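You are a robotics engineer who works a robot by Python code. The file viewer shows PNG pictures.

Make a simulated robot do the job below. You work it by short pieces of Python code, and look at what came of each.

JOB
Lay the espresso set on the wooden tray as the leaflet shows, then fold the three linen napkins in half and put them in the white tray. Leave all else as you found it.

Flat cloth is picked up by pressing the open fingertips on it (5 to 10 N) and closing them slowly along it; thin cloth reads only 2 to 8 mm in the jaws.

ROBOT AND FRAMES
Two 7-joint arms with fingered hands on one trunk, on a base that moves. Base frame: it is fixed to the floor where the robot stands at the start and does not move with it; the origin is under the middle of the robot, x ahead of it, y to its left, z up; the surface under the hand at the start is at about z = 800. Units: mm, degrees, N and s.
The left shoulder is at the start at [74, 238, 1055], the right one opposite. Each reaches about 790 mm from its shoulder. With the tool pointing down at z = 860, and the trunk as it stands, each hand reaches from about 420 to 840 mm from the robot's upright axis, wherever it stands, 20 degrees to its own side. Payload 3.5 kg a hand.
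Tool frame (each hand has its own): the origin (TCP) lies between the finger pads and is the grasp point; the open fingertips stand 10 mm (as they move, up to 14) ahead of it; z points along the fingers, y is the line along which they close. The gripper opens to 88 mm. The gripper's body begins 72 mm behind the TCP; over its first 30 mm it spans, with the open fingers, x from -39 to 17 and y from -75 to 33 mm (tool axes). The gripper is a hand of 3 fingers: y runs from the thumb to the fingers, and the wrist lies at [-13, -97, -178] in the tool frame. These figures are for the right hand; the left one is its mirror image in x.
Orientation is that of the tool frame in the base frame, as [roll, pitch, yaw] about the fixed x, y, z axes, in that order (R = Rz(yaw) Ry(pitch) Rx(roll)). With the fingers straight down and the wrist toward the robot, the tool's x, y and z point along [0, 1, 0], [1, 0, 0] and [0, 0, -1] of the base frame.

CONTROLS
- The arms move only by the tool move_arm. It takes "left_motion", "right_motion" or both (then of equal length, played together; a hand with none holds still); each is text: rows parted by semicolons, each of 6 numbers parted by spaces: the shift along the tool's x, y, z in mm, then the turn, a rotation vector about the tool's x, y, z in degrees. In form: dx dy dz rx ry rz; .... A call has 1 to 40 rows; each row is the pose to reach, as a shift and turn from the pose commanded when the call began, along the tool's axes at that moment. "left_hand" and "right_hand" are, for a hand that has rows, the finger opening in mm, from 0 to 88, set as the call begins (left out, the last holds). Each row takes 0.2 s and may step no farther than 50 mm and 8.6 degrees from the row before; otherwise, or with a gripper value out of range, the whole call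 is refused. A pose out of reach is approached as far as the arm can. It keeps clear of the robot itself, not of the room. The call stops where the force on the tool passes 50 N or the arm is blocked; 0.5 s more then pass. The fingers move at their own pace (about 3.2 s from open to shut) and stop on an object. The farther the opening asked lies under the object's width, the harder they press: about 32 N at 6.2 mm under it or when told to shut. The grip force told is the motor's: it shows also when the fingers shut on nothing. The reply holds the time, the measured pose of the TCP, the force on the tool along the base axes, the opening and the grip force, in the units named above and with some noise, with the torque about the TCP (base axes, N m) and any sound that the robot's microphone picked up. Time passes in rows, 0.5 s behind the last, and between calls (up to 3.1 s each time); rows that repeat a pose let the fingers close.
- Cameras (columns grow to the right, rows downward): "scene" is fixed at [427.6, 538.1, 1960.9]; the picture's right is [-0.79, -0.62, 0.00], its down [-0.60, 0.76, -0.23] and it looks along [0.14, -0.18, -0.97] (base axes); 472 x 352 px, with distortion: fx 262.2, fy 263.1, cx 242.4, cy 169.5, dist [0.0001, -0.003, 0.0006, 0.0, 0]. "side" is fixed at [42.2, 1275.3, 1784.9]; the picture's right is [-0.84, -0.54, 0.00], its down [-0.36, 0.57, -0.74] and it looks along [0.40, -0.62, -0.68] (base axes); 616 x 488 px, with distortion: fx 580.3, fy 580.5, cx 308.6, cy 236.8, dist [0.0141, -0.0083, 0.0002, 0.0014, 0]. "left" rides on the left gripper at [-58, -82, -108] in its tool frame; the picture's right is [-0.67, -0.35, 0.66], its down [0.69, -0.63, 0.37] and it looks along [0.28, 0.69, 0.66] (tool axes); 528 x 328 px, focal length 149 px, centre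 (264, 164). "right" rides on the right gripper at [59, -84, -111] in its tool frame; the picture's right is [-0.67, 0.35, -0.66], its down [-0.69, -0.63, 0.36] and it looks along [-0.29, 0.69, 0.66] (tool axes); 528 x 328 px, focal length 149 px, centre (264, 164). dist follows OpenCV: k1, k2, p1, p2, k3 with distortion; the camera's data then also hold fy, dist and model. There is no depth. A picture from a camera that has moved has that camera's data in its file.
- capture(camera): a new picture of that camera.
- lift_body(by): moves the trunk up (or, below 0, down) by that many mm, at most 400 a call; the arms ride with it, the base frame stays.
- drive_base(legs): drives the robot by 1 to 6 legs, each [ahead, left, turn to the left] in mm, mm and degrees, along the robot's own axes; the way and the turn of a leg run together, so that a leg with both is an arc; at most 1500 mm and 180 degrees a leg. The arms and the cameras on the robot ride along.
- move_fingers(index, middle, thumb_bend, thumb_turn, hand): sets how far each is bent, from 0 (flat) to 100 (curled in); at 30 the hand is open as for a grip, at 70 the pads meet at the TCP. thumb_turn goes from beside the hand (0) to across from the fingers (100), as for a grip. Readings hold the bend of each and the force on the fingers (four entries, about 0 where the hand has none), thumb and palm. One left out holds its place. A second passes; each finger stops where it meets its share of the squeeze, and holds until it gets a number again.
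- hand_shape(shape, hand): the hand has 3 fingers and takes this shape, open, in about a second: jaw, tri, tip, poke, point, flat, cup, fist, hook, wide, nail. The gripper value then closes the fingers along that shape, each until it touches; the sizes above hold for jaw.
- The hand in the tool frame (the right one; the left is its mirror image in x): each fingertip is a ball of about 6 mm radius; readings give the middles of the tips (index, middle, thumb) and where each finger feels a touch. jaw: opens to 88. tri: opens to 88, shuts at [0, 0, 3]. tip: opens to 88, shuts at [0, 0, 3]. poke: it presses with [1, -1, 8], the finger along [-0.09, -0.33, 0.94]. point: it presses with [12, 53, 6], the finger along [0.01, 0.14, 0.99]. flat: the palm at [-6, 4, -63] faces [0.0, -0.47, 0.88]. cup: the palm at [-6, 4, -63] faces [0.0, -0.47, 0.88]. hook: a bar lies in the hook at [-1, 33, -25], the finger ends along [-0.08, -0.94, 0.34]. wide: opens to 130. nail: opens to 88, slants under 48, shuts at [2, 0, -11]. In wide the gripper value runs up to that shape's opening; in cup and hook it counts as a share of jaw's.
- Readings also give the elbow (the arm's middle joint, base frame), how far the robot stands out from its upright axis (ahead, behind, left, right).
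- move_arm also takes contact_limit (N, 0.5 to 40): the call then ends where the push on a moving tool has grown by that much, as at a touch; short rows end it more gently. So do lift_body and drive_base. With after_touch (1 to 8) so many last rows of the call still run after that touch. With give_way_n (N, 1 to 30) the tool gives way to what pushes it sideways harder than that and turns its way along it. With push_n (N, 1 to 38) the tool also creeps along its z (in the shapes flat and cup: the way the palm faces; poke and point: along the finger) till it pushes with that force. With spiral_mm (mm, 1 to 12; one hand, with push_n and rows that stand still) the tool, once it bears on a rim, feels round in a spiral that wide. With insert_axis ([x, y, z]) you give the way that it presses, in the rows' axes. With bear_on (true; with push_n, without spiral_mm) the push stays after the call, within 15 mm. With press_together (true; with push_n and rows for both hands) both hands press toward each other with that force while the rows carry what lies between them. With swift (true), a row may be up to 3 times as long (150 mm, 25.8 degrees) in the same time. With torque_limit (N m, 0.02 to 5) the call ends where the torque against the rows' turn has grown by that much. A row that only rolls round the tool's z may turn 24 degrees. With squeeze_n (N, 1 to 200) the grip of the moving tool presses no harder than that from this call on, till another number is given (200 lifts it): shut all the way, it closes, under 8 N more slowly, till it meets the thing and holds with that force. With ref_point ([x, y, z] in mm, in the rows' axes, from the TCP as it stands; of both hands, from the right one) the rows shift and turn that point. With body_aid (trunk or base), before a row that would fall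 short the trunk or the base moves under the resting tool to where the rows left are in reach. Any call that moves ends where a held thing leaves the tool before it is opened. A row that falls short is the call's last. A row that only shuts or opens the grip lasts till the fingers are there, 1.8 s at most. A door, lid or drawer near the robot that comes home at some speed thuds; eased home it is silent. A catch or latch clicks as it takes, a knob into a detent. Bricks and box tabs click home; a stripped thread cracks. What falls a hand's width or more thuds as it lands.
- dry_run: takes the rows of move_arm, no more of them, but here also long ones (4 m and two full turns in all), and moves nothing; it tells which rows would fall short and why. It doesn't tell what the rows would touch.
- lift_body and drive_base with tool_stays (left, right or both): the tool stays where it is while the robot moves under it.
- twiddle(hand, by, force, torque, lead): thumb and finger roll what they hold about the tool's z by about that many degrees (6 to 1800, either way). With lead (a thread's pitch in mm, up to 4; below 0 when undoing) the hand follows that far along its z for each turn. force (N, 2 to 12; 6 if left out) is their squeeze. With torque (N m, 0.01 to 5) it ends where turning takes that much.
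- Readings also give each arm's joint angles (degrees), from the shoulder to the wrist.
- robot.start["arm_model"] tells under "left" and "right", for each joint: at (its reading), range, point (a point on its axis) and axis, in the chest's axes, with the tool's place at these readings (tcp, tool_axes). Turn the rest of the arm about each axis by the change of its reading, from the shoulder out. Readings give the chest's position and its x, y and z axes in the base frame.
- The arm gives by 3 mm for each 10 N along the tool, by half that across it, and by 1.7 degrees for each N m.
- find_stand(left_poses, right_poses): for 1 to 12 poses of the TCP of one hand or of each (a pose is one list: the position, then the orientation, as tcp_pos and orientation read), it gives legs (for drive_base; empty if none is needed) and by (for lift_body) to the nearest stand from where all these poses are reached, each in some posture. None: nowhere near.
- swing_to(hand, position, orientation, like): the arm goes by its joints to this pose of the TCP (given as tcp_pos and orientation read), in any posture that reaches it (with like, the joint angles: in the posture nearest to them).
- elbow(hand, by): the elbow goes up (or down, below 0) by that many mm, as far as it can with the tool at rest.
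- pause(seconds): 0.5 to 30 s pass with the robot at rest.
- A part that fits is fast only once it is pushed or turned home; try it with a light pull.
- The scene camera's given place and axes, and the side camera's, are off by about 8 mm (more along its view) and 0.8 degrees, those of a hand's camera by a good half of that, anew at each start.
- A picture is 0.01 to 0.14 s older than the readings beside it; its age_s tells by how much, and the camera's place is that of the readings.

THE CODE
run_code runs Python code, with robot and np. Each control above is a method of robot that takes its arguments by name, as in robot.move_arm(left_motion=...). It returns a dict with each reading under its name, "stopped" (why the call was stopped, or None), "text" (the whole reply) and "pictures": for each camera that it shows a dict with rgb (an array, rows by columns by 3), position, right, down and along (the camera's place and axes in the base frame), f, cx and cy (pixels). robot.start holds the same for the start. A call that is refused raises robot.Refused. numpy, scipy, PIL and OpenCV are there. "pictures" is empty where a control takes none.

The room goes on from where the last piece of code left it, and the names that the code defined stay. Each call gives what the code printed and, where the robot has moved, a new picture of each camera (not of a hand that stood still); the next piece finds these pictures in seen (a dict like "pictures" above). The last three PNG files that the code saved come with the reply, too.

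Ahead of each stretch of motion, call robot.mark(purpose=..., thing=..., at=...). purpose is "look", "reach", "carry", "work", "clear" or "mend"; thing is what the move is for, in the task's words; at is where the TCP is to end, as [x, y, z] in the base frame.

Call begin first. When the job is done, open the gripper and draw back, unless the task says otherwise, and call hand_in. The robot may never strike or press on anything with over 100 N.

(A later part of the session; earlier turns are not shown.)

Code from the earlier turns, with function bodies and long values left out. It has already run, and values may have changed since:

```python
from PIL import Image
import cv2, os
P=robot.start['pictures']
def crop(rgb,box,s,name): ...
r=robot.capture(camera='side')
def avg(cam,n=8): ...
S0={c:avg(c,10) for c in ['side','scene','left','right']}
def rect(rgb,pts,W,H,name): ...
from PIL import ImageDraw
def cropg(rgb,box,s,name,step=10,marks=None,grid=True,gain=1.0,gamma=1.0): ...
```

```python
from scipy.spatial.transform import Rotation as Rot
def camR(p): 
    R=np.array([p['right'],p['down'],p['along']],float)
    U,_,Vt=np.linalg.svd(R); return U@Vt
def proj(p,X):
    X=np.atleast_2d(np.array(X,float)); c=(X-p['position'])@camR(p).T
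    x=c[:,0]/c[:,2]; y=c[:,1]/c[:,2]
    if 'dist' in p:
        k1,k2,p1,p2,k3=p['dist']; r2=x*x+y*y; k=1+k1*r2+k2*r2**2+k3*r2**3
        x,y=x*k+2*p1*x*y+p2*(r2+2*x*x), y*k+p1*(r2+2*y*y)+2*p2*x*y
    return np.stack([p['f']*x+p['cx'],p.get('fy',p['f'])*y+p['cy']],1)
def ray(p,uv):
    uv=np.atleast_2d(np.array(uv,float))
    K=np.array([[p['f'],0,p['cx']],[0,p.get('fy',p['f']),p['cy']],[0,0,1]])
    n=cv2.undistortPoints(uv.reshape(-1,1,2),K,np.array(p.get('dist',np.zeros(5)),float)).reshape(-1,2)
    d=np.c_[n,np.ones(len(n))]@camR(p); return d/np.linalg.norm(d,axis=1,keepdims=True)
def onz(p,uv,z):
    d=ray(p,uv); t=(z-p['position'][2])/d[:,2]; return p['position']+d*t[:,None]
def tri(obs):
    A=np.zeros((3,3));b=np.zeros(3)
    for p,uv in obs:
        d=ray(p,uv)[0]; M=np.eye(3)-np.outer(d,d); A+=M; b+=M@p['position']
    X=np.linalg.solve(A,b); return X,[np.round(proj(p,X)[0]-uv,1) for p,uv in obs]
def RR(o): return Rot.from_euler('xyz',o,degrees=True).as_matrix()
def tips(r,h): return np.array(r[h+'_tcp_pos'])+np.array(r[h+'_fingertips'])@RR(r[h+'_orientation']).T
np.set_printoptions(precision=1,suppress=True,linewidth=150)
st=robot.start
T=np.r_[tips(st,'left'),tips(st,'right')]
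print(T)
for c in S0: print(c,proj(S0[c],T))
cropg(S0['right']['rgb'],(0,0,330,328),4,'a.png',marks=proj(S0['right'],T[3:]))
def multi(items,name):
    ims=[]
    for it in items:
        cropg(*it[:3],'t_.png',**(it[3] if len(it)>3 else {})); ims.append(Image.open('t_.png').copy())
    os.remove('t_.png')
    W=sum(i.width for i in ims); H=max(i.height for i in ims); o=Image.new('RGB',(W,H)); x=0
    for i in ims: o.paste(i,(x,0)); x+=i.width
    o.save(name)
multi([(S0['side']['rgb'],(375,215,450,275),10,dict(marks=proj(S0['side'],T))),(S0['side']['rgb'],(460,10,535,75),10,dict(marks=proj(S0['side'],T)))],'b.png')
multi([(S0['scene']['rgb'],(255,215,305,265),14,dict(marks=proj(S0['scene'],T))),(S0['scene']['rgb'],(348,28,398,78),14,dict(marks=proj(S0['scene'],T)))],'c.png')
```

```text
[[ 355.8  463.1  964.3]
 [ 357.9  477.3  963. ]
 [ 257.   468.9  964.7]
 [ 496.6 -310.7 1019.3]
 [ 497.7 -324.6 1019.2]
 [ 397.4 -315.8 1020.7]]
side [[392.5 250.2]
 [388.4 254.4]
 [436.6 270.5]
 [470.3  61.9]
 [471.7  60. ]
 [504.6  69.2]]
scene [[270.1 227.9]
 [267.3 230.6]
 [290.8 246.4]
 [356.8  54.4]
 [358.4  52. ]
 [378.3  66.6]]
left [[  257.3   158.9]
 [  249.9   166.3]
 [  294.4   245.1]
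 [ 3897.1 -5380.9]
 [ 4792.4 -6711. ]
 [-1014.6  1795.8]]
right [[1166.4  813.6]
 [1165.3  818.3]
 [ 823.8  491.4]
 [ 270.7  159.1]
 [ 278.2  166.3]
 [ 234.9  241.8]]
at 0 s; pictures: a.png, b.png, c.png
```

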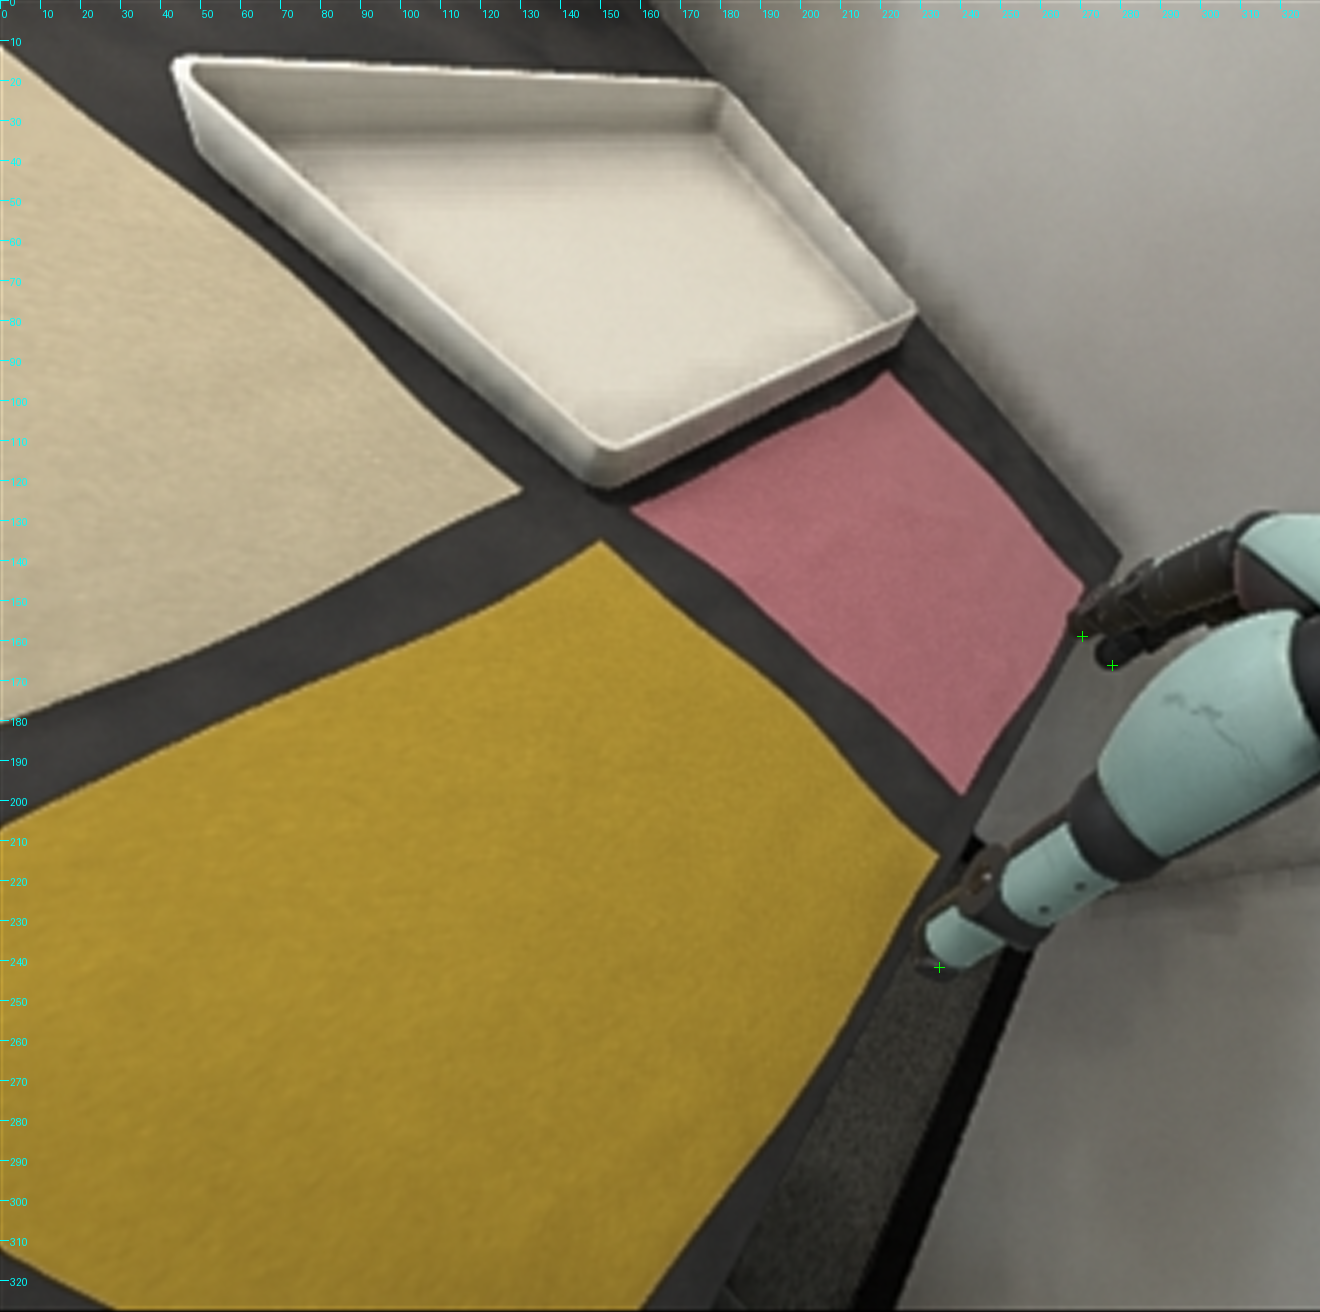

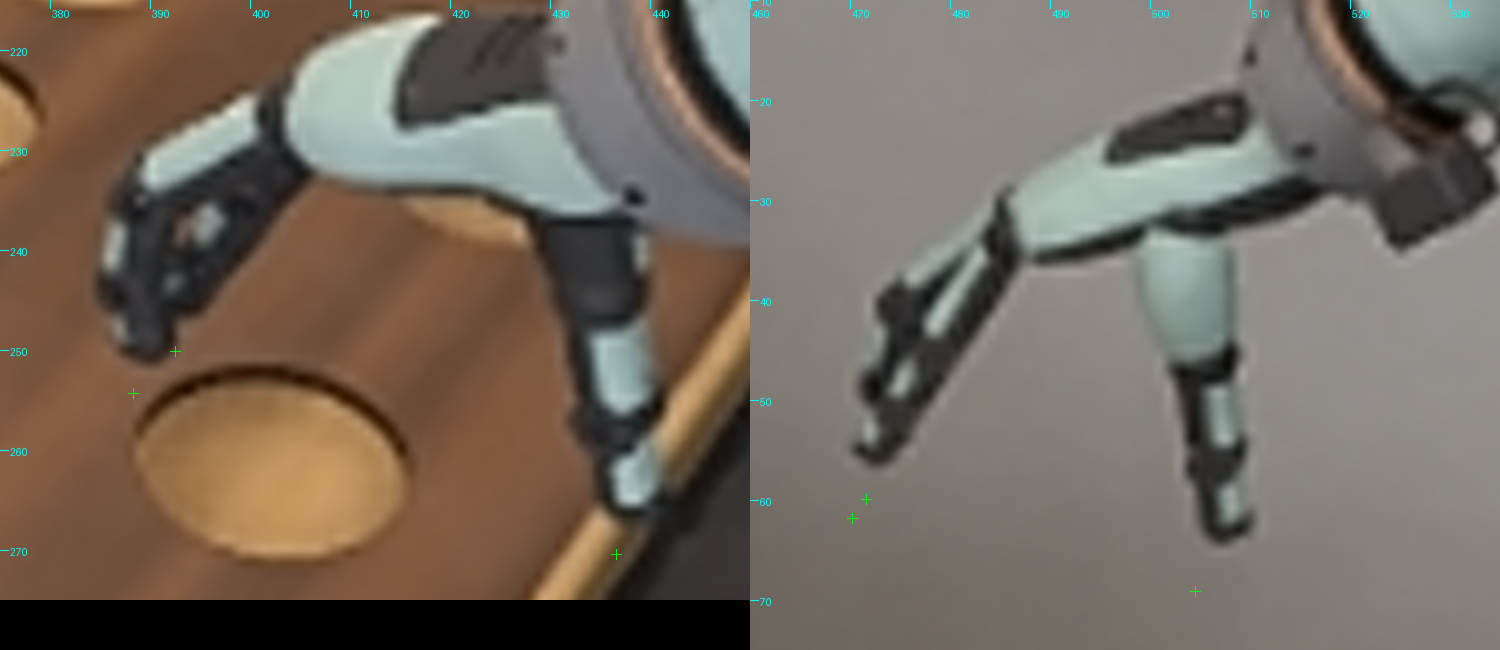

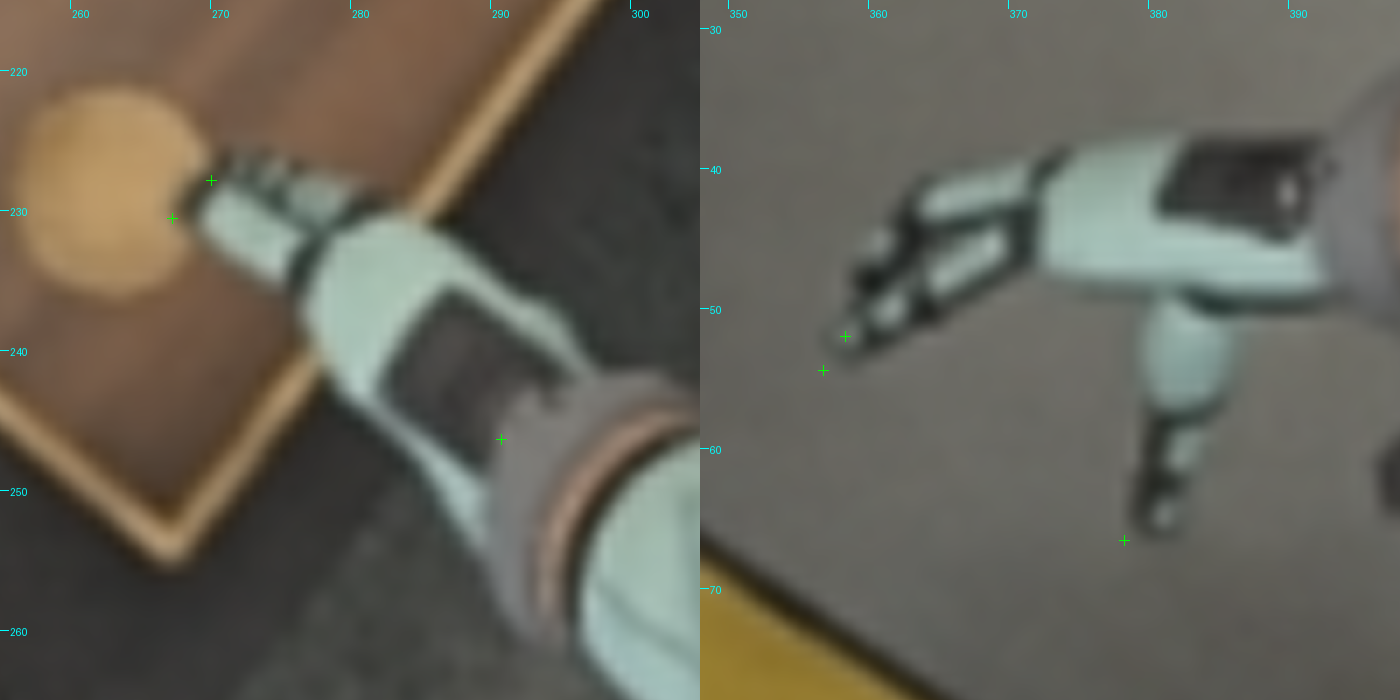

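```python
from scipy.optimize import least_squares
VIEWS={'side0':('side',S0['side']),'scene0':('scene',S0['scene']),'L0':('left',S0['left']),'R0':('right',S0['right'])}
OBS={
'tabFR':{'side0':(363.8,75.1),'scene0':(286.5,25.2),'R0':(280.5,138.8)},
'pFR':{'side0':(384.2,83.6),'scene0':(298.7,36.7),'R0':(271.3,146.3)},
'pNR':{'side0':(453.3,104.9),'scene0':(340,64),'R0':(240.5,199.3)},
'yFR':{'side0':(466.2,107.1),'scene0':(347.2,67.7),'R0':(235,213.8)},
'yNR':{'side0':(542.7,132.9),'scene0':(389.5,99.3)},
'yNL':{'side0':(510.2,172.7),'scene0':(358.5,136.2)},
'yFL':{'side0':(429.3,142.4),'scene0':(315.8,102),'R0':(150.3,135)},
'bFR':{'side0':(426,149.1),'scene0':(313,108.3),'R0':(130.8,122.3)},
'bNR':{'side0':(509.8,177.8),'scene0':(357,140.3)},
'h_red':{'side0':(383.6,209.8),'scene0':(277.2,163.7),'L0':(363.6,66.7)},
'h_dark':{'side0':(369.3,226.2),'scene0':(267.2,176.3),'L0':(334.7,95.3)},
'h_bowl':{'side0':(348.9,250),'scene0':(253.3,193.7),'L0':(302.2,128.1)},
'h_jug':{'side0':(326.7,275.6),'scene0':(239,212.2),'L0':(273.9,156.7)},
'h_pur':{'scene0':(297.5,183.2),'L0':(418,88.6)},
'h_teal':{'side0':(402.2,261.3),'scene0':(280.7,205.7),'L0':(351.2,145.3)},
'h_or':{'side0':(376.9,295.3),'scene0':(263.2,228.5),'L0':(300.3,188.9)},
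'lTL':{'side0':(155.5,160.9),'scene0':(138.1,170.4),'L0':(163.6,88.9)},
'lTR':{'side0':(273.9,79.5),'scene0':(215.2,85.8)},
'lBR':{'side0':(322.5,181.5),'scene0':(245.9,134.2),'L0':(318.3,50.3)},
'lBL':{'side0':(223.1,275.5),'scene0':(185.9,204.6)},
'darktop':{'side0':(312.9,192.7),'scene0':(236.5,158.8),'L0':(280.6,72.8)},
'redtop':{'side0':(360.2,333.8),'scene0':(248.3,268.5),'L0':(231.4,250.6)},
'knob':{'side0':(110+625/5-.5,230+378/5-.5),'scene0':(120+423/6-.5,130+607/6-.5)},
}
KNOWN=[('side0',T[2],(438.3,264.0),1.0),('side0',T[1],(389.7,248.6),1.0),('side0',T[5],(507.6,62),.8),('side0',T[3],(472.7,54.5),.8),
('scene0',T[3],(358.7,52.1),.6),('scene0',T[5],(380.9,64.8),.6),
('R0',T[3],(271.3,155.5),1),('R0',T[4],(278,163.3),1),('L0',T[0],(258.3,159.2),1),('L0',T[1],(250.6,166.1),1)]
CAMS=['side','scene','left','right']
CAL={c:np.zeros(6) for c in CAMS}
def fix(p,c,cal=None):
    e=(CAL if cal is None else cal)[c]; R=camR(p); q=dict(p)
    q['position']=np.array(p['position'])+e[:3]@R
    R2=Rot.from_rotvec(np.radians(e[3:])).as_matrix()@R
    q['right'],q['down'],q['along']=R2; return q
def V(n,cal=None): return fix(VIEWS[n][1],VIEWS[n][0],cal)
TABLEPTS=['tabFR','pFR','pNR','yFR','yNR','yNL','yFL','bFR','bNR']
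def BA():
    names=list(OBS); X0=np.array([tri([(V(v),uv) for v,uv in OBS[n].items()])[0] for n in names])
    def res(x):
        cal={c:x[6*i:6*i+6] for i,c in enumerate(CAMS)}; X=x[25:].reshape(-1,3); zt=x[24]; r=[]
        VV={v:V(v,cal) for v in VIEWS}
        for n,Xp in zip(names,X):
            for v,uv in OBS[n].items(): r+=list((proj(VV[v],Xp)[0]-uv)/.5)
            if n in TABLEPTS: r.append((Xp[2]-zt-(0 if n.startswith('tab') else 1.5))/1)
        for v,Xp,uv,s in KNOWN: r+=list((proj(VV[v],Xp)[0]-uv)/s)
        for c in CAMS:
            s=[5,5,8,.5,.5,.5] if c in('side','scene') else [3,3,3,.3,.3,.3]
            r+=list(cal[c]/s)
        r.append((zt-800)/10)
        return np.array(r)
    s=least_squares(res,np.r_[np.concatenate([CAL[c] for c in CAMS]),800,X0.ravel()],loss='soft_l1')
    for i,c in enumerate(CAMS): CAL[c]=s.x[6*i:6*i+6]; print(c,np.round(CAL[c],2).tolist())
    print('zt',s.x[24],'rms',np.sqrt(np.mean(s.fun**2)))
    PT=dict(zip(names,s.x[25:].reshape(-1,3)))
    for n in names: print(n,PT[n],[np.round(proj(V(v),PT[n])[0]-uv,1).tolist() for v,uv in OBS[n].items()])
    for v,Xp,uv,s_ in KNOWN: print(v,proj(V(v),Xp)[0]-uv)
    return PT
PT=BA()
```

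```text
side [2.9, 2.97, 6.01, 0.52, 0.24, 0.08]
scene [-1.67, -3.39, 2.75, 0.3, 0.33, -0.29]
left [-0.84, 0.79, -13.26, -0.31, -0.14, 0.22]
right [-0.78, 3.71, -2.17, 0.14, -0.18, -0.03]
zt 798.0798612176038 rms 0.4835907260323218
tabFR [ 894.9 -416.1  797.9] [[0.0, -0.0], [0.1, 0.2], [0.4, -0.2]]
pFR [ 804.9 -395.8  799.8] [[-0.1, 0.1], [-0.2, 0.3], [0.2, 0.3]]
pNR [ 551.2 -393.6  799.4] [[0.1, -0.4], [-0.1, 0.2], [-0.0, -0.0]]
yFR [ 511.  -400.   799.6] [[-0.3, -0.1], [0.2, -0.1], [-0.1, 0.1]]
yNR [ 258.  -380.1  799.7] [[0.0, 0.1], [-0.0, -0.1]]
yNL [ 274.9 -130.2  799.8] [[-0.0, 0.3], [0.1, -0.4]]
yFL [ 527.7 -150.6  799.4] [[-0.1, -0.1], [0.3, 0.1], [0.0, -0.1]]
bFR [ 521.6 -113.7  799.5] [[-0.1, -0.3], [-0.2, 0.1], [-0.1, 0.1]]
bNR [ 268.7 -108.   799.7] [[-0.1, 0.1], [0.1, -0.1]]
h_red [493.3 213.8 811.9] [[-0.1, 0.1], [0.1, 0.0], [-0.0, -0.1]]
h_dark [494.4 288.9 812.2] [[-0.1, 0.0], [-0.0, 0.2], [0.0, -0.1]]
h_bowl [495.9 387.9 810.7] [[-0.1, -0.1], [0.0, 0.1], [0.0, 0.0]]
h_jug [496.1 488.9 811.6] [[0.0, 0.2], [0.1, -0.1], [-0.1, -0.1]]
h_pur [370.2 230.4 813.1] [[0.1, -0.0], [-0.0, 0.0]]
h_teal [371.6 355.3 812.6] [[0.1, -0.1], [-0.1, -0.3], [-0.0, 0.2]]
h_or [372.5 479.9 812.1] [[-0.0, -0.1], [-0.0, -0.0], [0.0, 0.1]]
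lTL [ 850.8  605.5 1064.7] [[0.2, -0.2], [-0.3, 0.1], [0.2, 0.1]]
lTR [ 844.5  184.7 1064.2] [[-0.1, -0.0], [0.1, 0.0]]
lBR [693.5 187.3 802.7] [[-0.0, 0.2], [0.0, 0.0], [-0.0, -0.2]]
lBL [702.4 608.  801. ] [[0.1, 0.0], [-0.3, -0.0]]
darktop [639.7 321.8 877.4] [[-0.1, 0.3], [0.1, -0.0], [-0.1, -0.2]]
redtop [330.9 638.9 878.8] [[-0.0, 0.0], [-0.0, -0.2], [-0.0, 0.1]]
knob [611.7 678.4 824.1] [[0.1, 0.0], [-0.2, -0.0]]
side0 [-0.   0.1]
side0 [ 0.1 -0.8]
side0 [ 0.2 -0.2]
side0 [ 0.5 -0.1]
scene0 [0.3 0.3]
scene0 [-0.2 -0.2]
R0 [-0.5  0.3]
R0 [ 0.2 -0.3]
L0 [-0.3  0.2]
L0 [0.5 0.2]
at 0 s; pictures: none, as the robot has not moved
```

```python
from scipy.ndimage import map_coordinates, gaussian_filter
def circ(c,n=72,a=None):
    a=np.linspace(0,2*np.pi,n+1) if a is None else a
    return np.c_[c[0]+c[3]*np.cos(a),c[1]+c[3]*np.sin(a),np.full(len(a),c[2])]
def samp(img,uv):
    return np.stack([map_coordinates(img[...,k],[uv[...,1],uv[...,0]],order=3,mode='nearest',prefilter=True) for k in range(3)],-1)
def edges(p,c,w=1.5,n=48,arc=None):
    a=np.linspace(0,2*np.pi,n,endpoint=False) if arc is None else np.radians(np.linspace(arc[0],arc[1],n))
    uv=proj(p,circ(c,a=a)); t=proj(p,circ(c,a=a+.01))-uv; t/=np.linalg.norm(t,axis=1,keepdims=True); nn=np.c_[t[:,1],-t[:,0]]
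    s=np.arange(-w-.5,w+.51,.1)
    v=samp(p['rgb'].astype(float),uv[:,None]+s[None,:,None]*nn[:,None])
    g=np.linalg.norm(v[:,10:]-v[:,:-10],axis=2); ss=s[5:-5]; k=g.argmax(1)
    ok=(k>0)&(k<len(ss)-1)&(g.max(1)>6)&(uv[:,0]>2)&(uv[:,1]>2)&(uv[:,0]<p['rgb'].shape[1]-3)&(uv[:,1]<p['rgb'].shape[0]-3)
    return a[ok],(uv+ss[k][:,None]*nn)[ok],nn[ok]
def fitcirc(views,c,ws=(2.5,1.5,1.2),z=None,r=None,arcs=None):
    c=np.array(c,float)
    for w in ws:
        E=[edges(p,c,w,arc=None if arcs is None else arcs[i]) for i,p in enumerate(views)]
        def res(x):
            o=[((proj(p,circ(x,a=a))-e)*nn).sum(1) for p,(a,e,nn) in zip(views,E) if len(a)]
            if z is not None: o.append([(x[2]-z)*20])
            if r is not None: o.append([(x[3]-r)*20])
            return np.concatenate(o)
        s=least_squares(res,c,loss='cauchy',f_scale=.3); c=s.x
    return c,np.round(np.median(np.abs(s.fun)),2)
ini={'s_teal':((222,225),(177,445),56),'bowl':((402,279),(279,553),36),'jug':((211,414),(163,677),28),'s_or':((487,603),(336,768),56),'s_pur':((894,808),(557,937),56),'lid':((627,398),(425,606),36),'c_or':((725,152),(486,457),30),'c_teal':((818,445),(527,712),30),'c_pur':((1000,546),(627,804),30)}
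OBJ={}
sv,cv=V('side0'),V('scene0')
for n,(a,b,r) in ini.items():
    X,e=tri([(sv,np.array(a)/5+[109.5,229.5]),(cv,np.array(b)/6+[119.5,129.5])])
    OBJ[n],q=fitcirc([sv,cv],[*X,r]); print(n,X,OBJ[n],q)
for n,r in [('darktop',19),('redtop',19)]:
    OBJ[n],q=fitcirc([sv,cv],[*PT[n],r]); print(n,OBJ[n],q)
for n,r in [('h_red',23),('h_dark',23),('h_bowl',36),('h_jug',32),('h_pur',31),('h_teal',31),('h_or',31)]:
    OBJ[n],q=fitcirc([sv,cv,V('L0')],[*PT[n],r]); print(n,OBJ[n],q)
cropg(sv['rgb'],(115,240,385,425),5.5,'a.png',marks=[proj(sv,circ(c)) for c in OBJ.values()])
cropg(cv['rgb'],(125,140,330,310),7,'b.png',marks=[proj(cv,circ(c)) for c in OBJ.values()])
```

```text
s_teal [826.  701.9 818.1] [825.4 702.  819.8  55.1] 0.1
bowl [706.7 707.3 857.6] [707.1 707.9 857.   35.4] 0.19
jug [710.5 813.4 873.6] [711.  813.6 874.2  28.4] 0.15
s_or [588.8 797.8 819.2] [588.8 797.5 820.7  55. ] 0.1
s_pur [399.4 787.  818.5] [399.5 787.  820.6  54.9] 0.1
lid [612.4 678.3 810.3] [612.3 678.6 811.7  35.7] 0.1
c_or [637.4 569.6 854.8] [637.8 570.2 854.6  30.7] 0.14
c_teal [506.  683.1 854.4] [506.1 683.8 853.7  29.8] 0.21
c_pur [416.  686.8 855.9] [416.3 686.7 853.3  29.5] 0.25
darktop [639.5 323.  877.5  22.1] 0.15
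redtop [329.8 639.3 877.7  22.4] 0.09
h_red [493.6 215.2 811.9  22.2] 0.3
h_dark [494.7 289.6 811.4  22.1] 0.2
h_bowl [495.7 389.4 811.3  34.9] 0.21
h_jug [496.4 489.6 811.3  29.8] 0.21
h_pur [370.9 231.4 812.2  30.1] 0.29
h_teal [371.7 356.4 812.7  30. ] 0.19
h_or [373.4 480.7 811.6  29.9] 0.2
at 0 s; pictures: a.png, b.png
```

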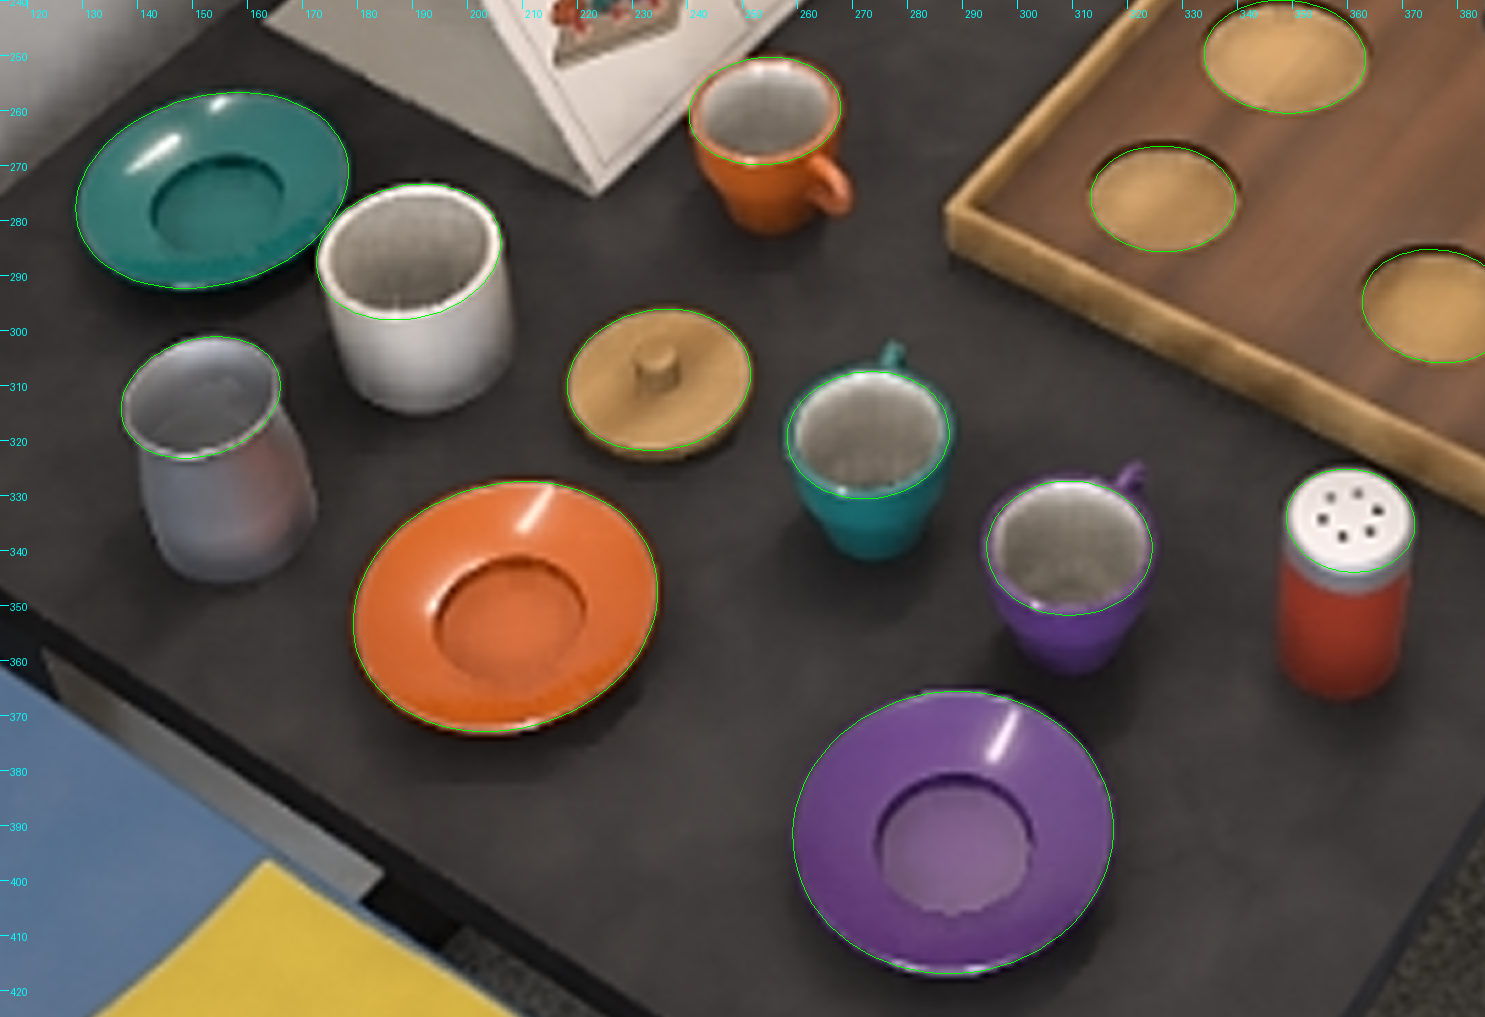

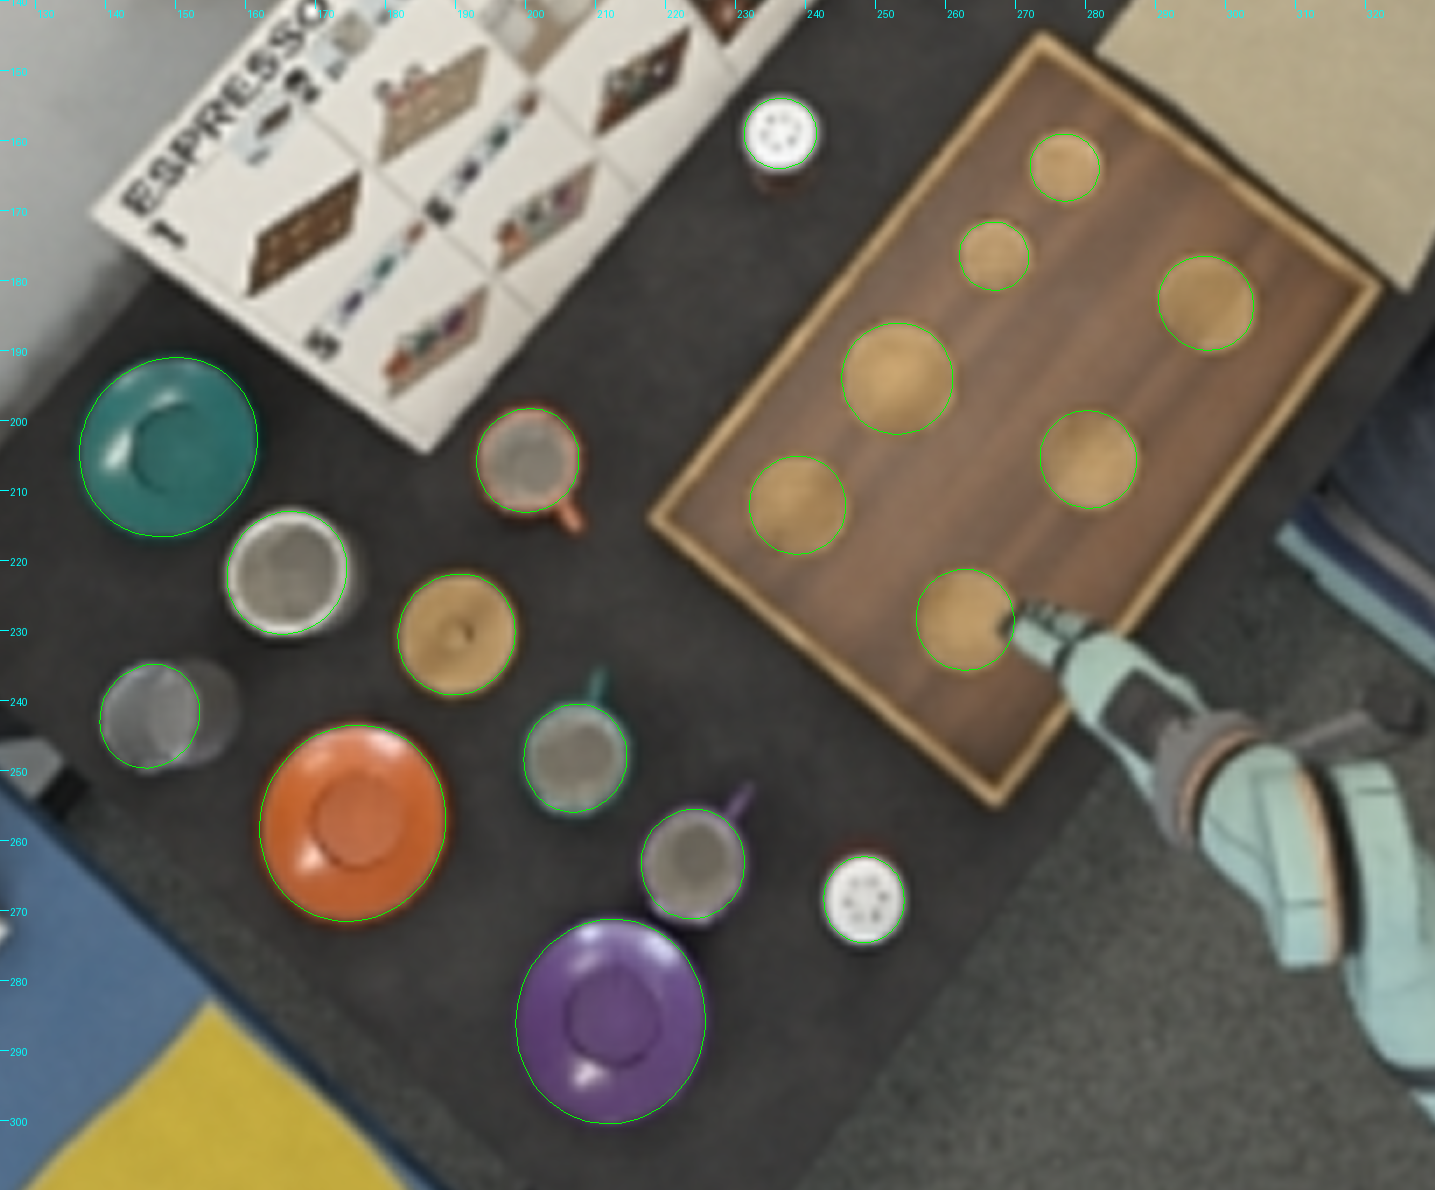

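```python
def ortho(p,z,xr,yr,s,name=None,grid=50,marks=None):
    # picture: up = +x, left = +y
    xs=np.arange(xr[1],xr[0],-1/s); ys=np.arange(yr[1],yr[0],-1/s)
    Xg,Yg=np.meshgrid(xs,ys,indexing='ij'); W=np.c_[Xg.ravel(),Yg.ravel(),np.full(Xg.size,z)]
    uv=proj(p,W); uv[((W-p['position'])@camR(p)[2])<1]=-100
    uv=uv.reshape(*Xg.shape,2).astype(np.float32)
    o=cv2.remap(p['rgb'].astype(np.float32),uv[...,0],uv[...,1],cv2.INTER_CUBIC)
    im=Image.fromarray(np.clip(o,0,255).astype(np.uint8)); d=ImageDraw.Draw(im)
    if grid:
        for x in range(int(np.ceil(xr[0]/grid)*grid),int(xr[1]),grid):
            d.text((2,(xr[1]-x)*s-5),str(x),fill=(0,255,255))
            for y in range(int(np.ceil(yr[0]/grid)*grid),int(yr[1]),grid):
                u,v=(yr[1]-y)*s,(xr[1]-x)*s; d.line([(u-2,v),(u+2,v)],fill=(0,255,255)); d.line([(u,v-2),(u,v+2)],fill=(0,255,255))
        for y in range(int(np.ceil(yr[0]/grid)*grid),int(yr[1]),grid): d.text(((yr[1]-y)*s-8,2),str(y),fill=(0,255,255))
    if marks is not None:
        for m in marks:
            m=np.atleast_2d(m); pts=[((yr[1]-q[1])*s,(xr[1]-q[0])*s) for q in m]
            if len(pts)==1:
                x,y=pts[0]; d.line([(x-5,y),(x+5,y)],fill=(0,255,0)); d.line([(x,y-5),(x,y+5)],fill=(0,255,0))
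            else: d.line(pts,fill=(0,255,0))
    if name: im.save(name)
    return im
ortho(cv,799,(-100,1000),(-550,1200),.9,'a.png',grid=100)
ortho(sv,799,(-100,1000),(-550,1200),.9,'b.png',grid=100)
ortho(cv,0,(-500,1000),(-1000,1500),.6,'c.png',grid=100)
def pose(x,y,z,yaw=0): return [x,y,z,180,0,90+yaw]
for nm,L in {'teal':[pose(825,702,820,20)],'all':[pose(825,702,820,20),pose(711,814,850,30),pose(372,356,830,-30),pose(371,231,830,-30),pose(373,481,830,-30),pose(494,215,860,-20),pose(330,639,850,30),pose(400,787,820,30)],
  'jug':[pose(711,814,850,30),pose(496,490,860,0),pose(707,708,850,20),pose(496,389,860,0)],
  'jug0':[pose(711,814,850,0),pose(496,490,860,0),pose(707,708,850,0),pose(496,389,860,0)]}.items():
    r=robot.find_stand(left_poses=L); print(nm,r['text'])
print(r)
```

```text
teal legs: [[150.0, 375.0, 0.0], [0.0, 0.0, -15.0]]
by: 0.0
all legs: None
by: None
jug legs: [[75.0, 375.0, 0.0]]
by: -100.0
jug0 legs: [[75.0, 375.0, 0.0]]
by: -100.0
{'stopped': None, 'text': 'legs: [[75.0, 375.0, 0.0]]\nby: -100.0', 'legs': [[75.0, 375.0, 0.0]], 'by': -100.0, 'pictures': {}}
at 0 s; pictures: scene, side, a.png, b.png, c.png
```

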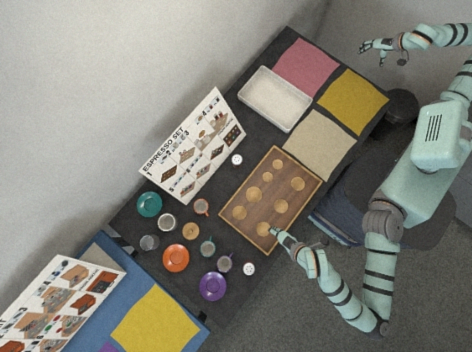

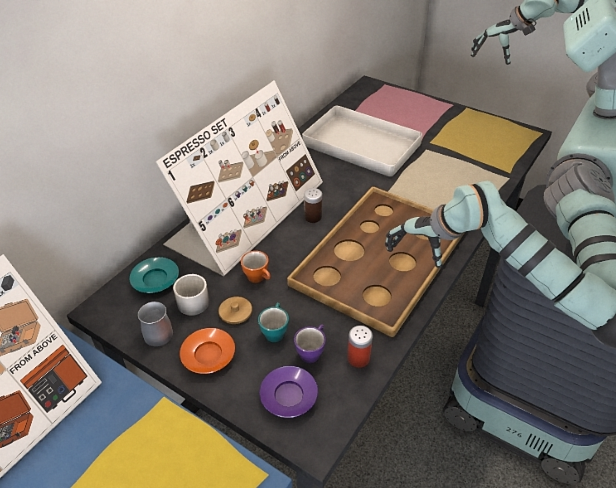

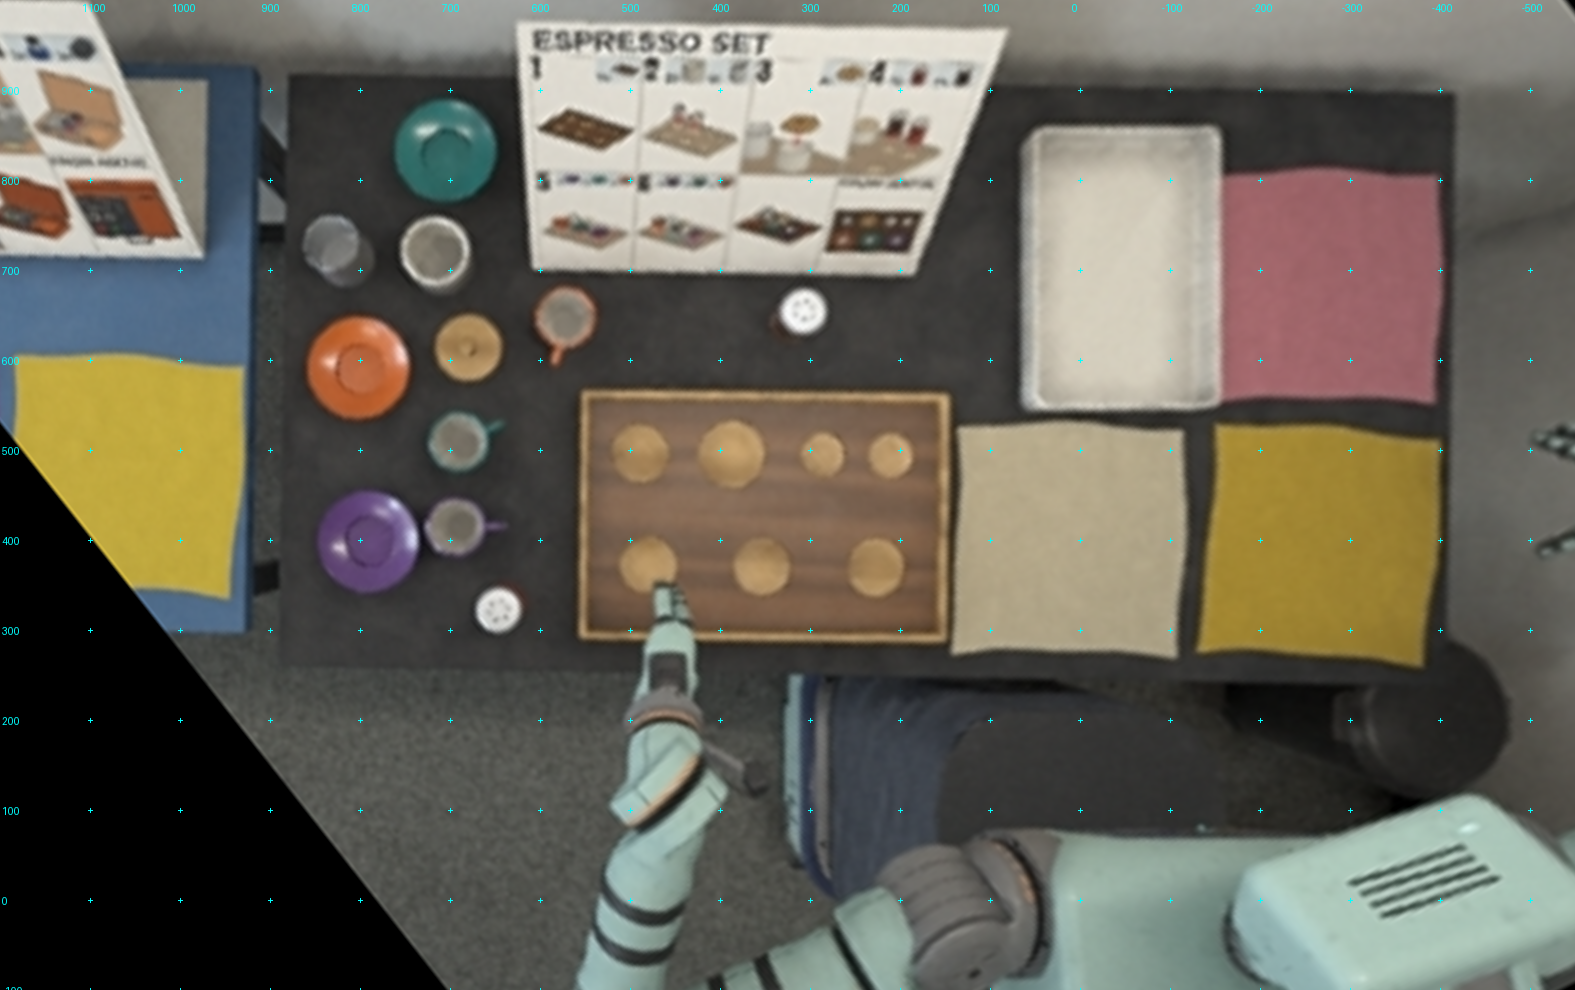

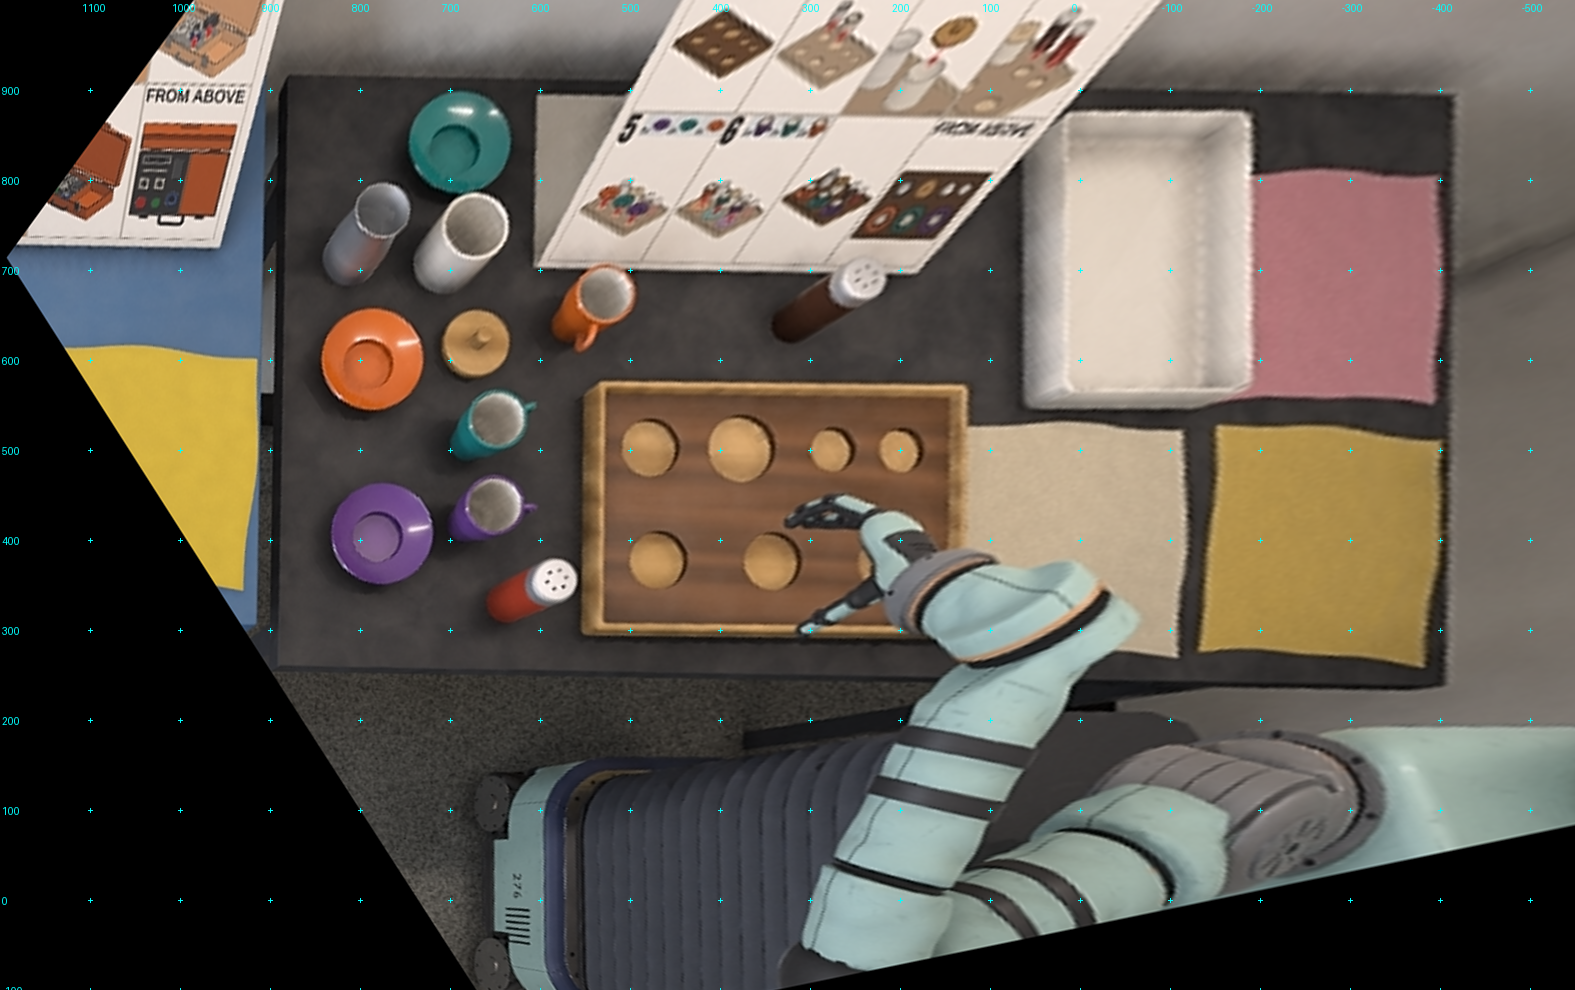

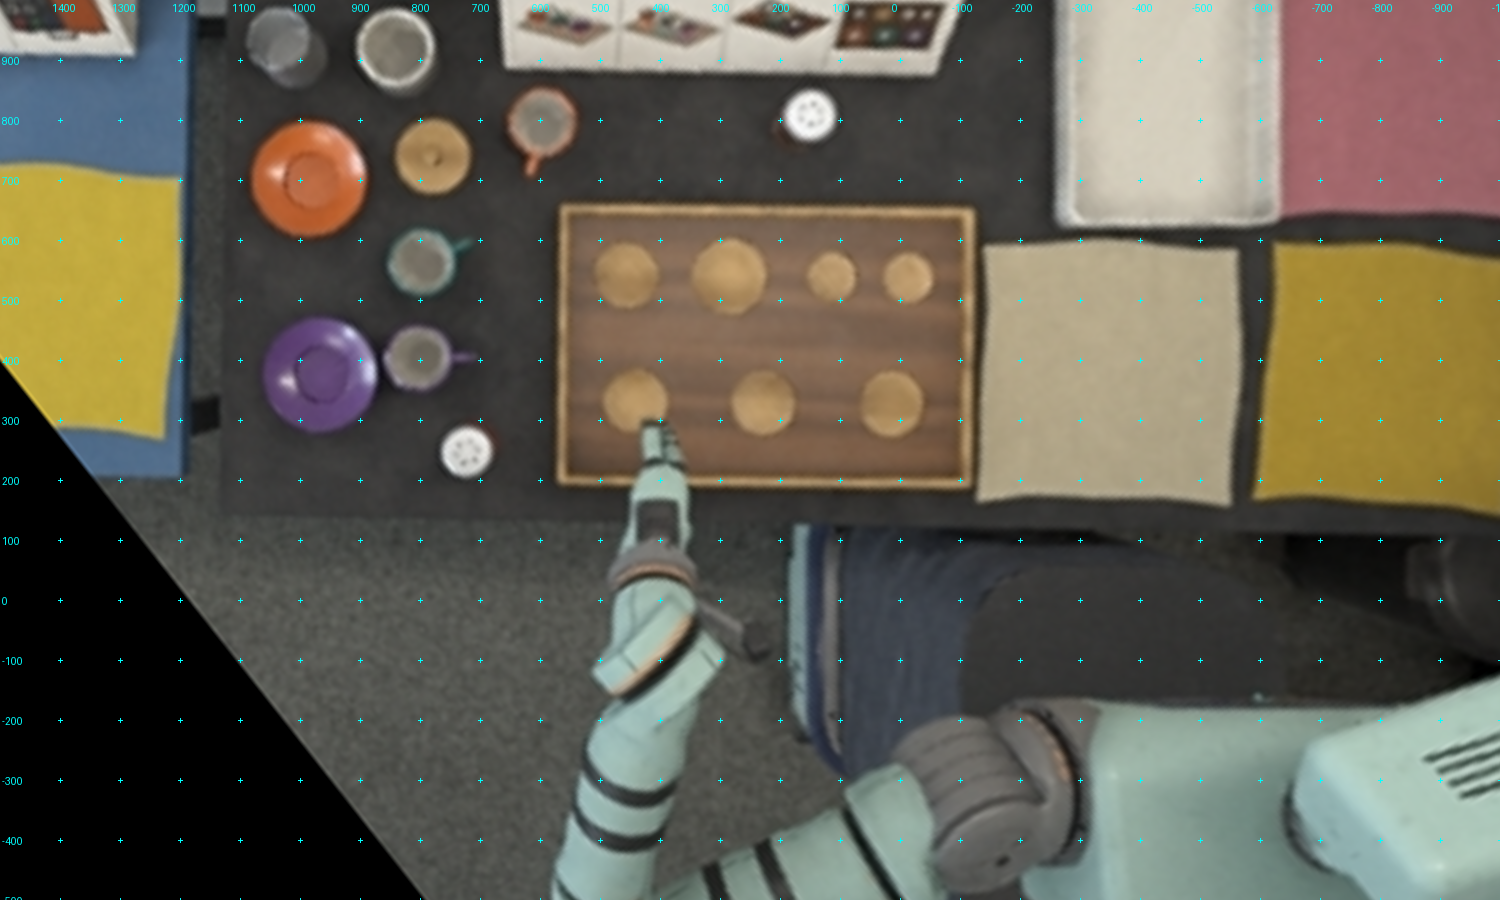

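```python
AM=st['arm_model']
def rv(a,t):
    K=np.array([[0,-a[2],a[1]],[a[2],0,-a[0]],[-a[1],a[0],0]]); return np.eye(3)+np.sin(t)*K+(1-np.cos(t))*K@K
def orth(R):
    U,_,Vt=np.linalg.svd(R); return U@Vt
ARM={h:dict(at=np.array(AM[h]['at']),rng=np.array(AM[h]['range']),pt=np.array(AM[h]['point']),ax=np.array(AM[h]['axis'])/np.linalg.norm(AM[h]['axis'],axis=1,keepdims=True),tcp=np.array(AM[h]['tcp']),R=orth(np.array(AM[h]['tool_axes']).T)) for h in AM}
def fk(h,q,full=False):
    A=ARM[h]; R=np.eye(3); t=np.zeros(3); pts=[];axs=[]
    for i in range(7):
        pts.append(R@A['pt'][i]+t); axs.append(R@A['ax'][i])
        Ri=rv(A['ax'][i],np.radians(q[i]-A['at'][i])); t=R@(A['pt'][i]-Ri@A['pt'][i])+t; R=R@Ri
    p=R@A['tcp']+t; Rt=R@A['R']
    return (p,Rt,np.array(pts),np.array(axs)) if full else (p,Rt)
def chest(r): return np.array(r['chest position']),orth(np.array(r['chest axes']).T)
C0=chest(st)
for h in ['left','right']:
    p,R=fk(h,st[h+'_joint angles']); print(C0[0]+C0[1]@p, st[h+'_tcp_pos'])
p,R,pts,axs=fk('left',np.zeros(7),True); print(pts,np.round(axs,2).tolist(),p)
def ik(h,P,Rt,C,q0,it=60,margin=3):
    A=ARM[h]; Pc=C[1].T@(np.array(P,float)-C[0]); Rc=C[1].T@Rt; q=np.array(q0,float); lo,hi=A['rng'][:,0]+margin,A['rng'][:,1]-margin
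    for k in range(it):
        p,R,pts,axs=fk(h,q,True); e=np.r_[Pc-p,200*Rot.from_matrix(Rc@R.T).as_rotvec()]
        if np.linalg.norm(e)<.3: break
        J=np.r_[np.cross(axs,p-pts).T,200*axs.T]; act=np.ones(7)
        for _ in range(3):
            Ja=J*act; dq=np.degrees(Ja.T@np.linalg.solve(Ja@Ja.T+100*np.eye(6),e))
            bad=((q<=lo+1e-6)&(dq<0))|((q>=hi-1e-6)&(dq>0))
            if not bad.any(): break
            act[bad]=0
        m=np.abs(dq).max(); 
        if m>15: dq*=15/m
        q=np.clip(q+dq,lo,hi)
    return q,np.linalg.norm(e)
def TR(yaw=0,tilt=0,side=0):
    # tool down, tool y along heading `yaw`; tilt>0: fingers lean forward (toward tool y)
    R=Rot.from_euler('z',yaw,degrees=True).as_matrix()@np.array([[0,1,0],[1,0,0],[0,0,-1.]]).T
    return R@Rot.from_euler('x',-tilt,degrees=True).as_matrix()@Rot.from_euler('y',side,degrees=True).as_matrix()
def eul(R): return Rot.from_matrix(R).as_euler('xyz',degrees=True)
print(TR(0,20)[:,2])
rng=np.random.default_rng(0)
def best(h,P,R,C,n=6,q0=None):
    b=None
    for k in range(n):
        q=(np.array(st[h+'_joint angles']) if q0 is None else q0) if k==0 else rng.uniform(ARM[h]['rng'][:,0],ARM[h]['rng'][:,1])
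        q,e=ik(h,P,R,C,q)
        if b is None or e<b[1]: b=(q,e)
        if e<.5: break
    return b
for dy in [400,450,500,550]:
  for dz in [0,-60,-120]:
    C=(C0[0]+[20,dy,dz],C0[1])
    print(dy,dz,[round(best('left',[825,702,820],TR(y),C,2)[1]) for y in (-30,0,30)])
```

```text
[305.2 467.9 967.9] [307.1, 468.5, 965.9]
[ 445.4 -316.3 1024.6] [447.1, -315.8, 1022.0]
[[  37.6  172.7    0.8]
 [  37.6  240.     0.8]
 [  37.7  240.1  -89.5]
 [  67.   240.2 -300.3]
 [  38.3  240.2 -391.8]
 [  38.7  240.3 -586.3]
 [  38.7  240.4 -641.2]] [[0.0, -0.96, -0.3], [1.0, 0.0, 0.0], [-0.0, -0.0, 1.0], [0.0, -1.0, -0.0], [-0.0, -0.0, 1.0], [-0.0, -0.87, 0.5], [-0.0, -0.0, 1.0]] [   9.4  227.7 -786.6]
[ 0.3  0.  -0.9]
400 0 [40, 68, 18]
400 -60 [35, 14, 15]
400 -120 [118, 34, 134]
450 0 [36, 168, 17]
450 -60 [30, 7, 33]
450 -120 [136, 9, 15]
500 0 [29, 11, 22]
500 -60 [28, 8, 180]
500 -120 [25, 11, 168]
550 0 [31, 205, 26]
550 -60 [23, 185, 22]
550 -120 [25, 12, 25]
at 0 s; pictures: none, as the robot has not moved
```

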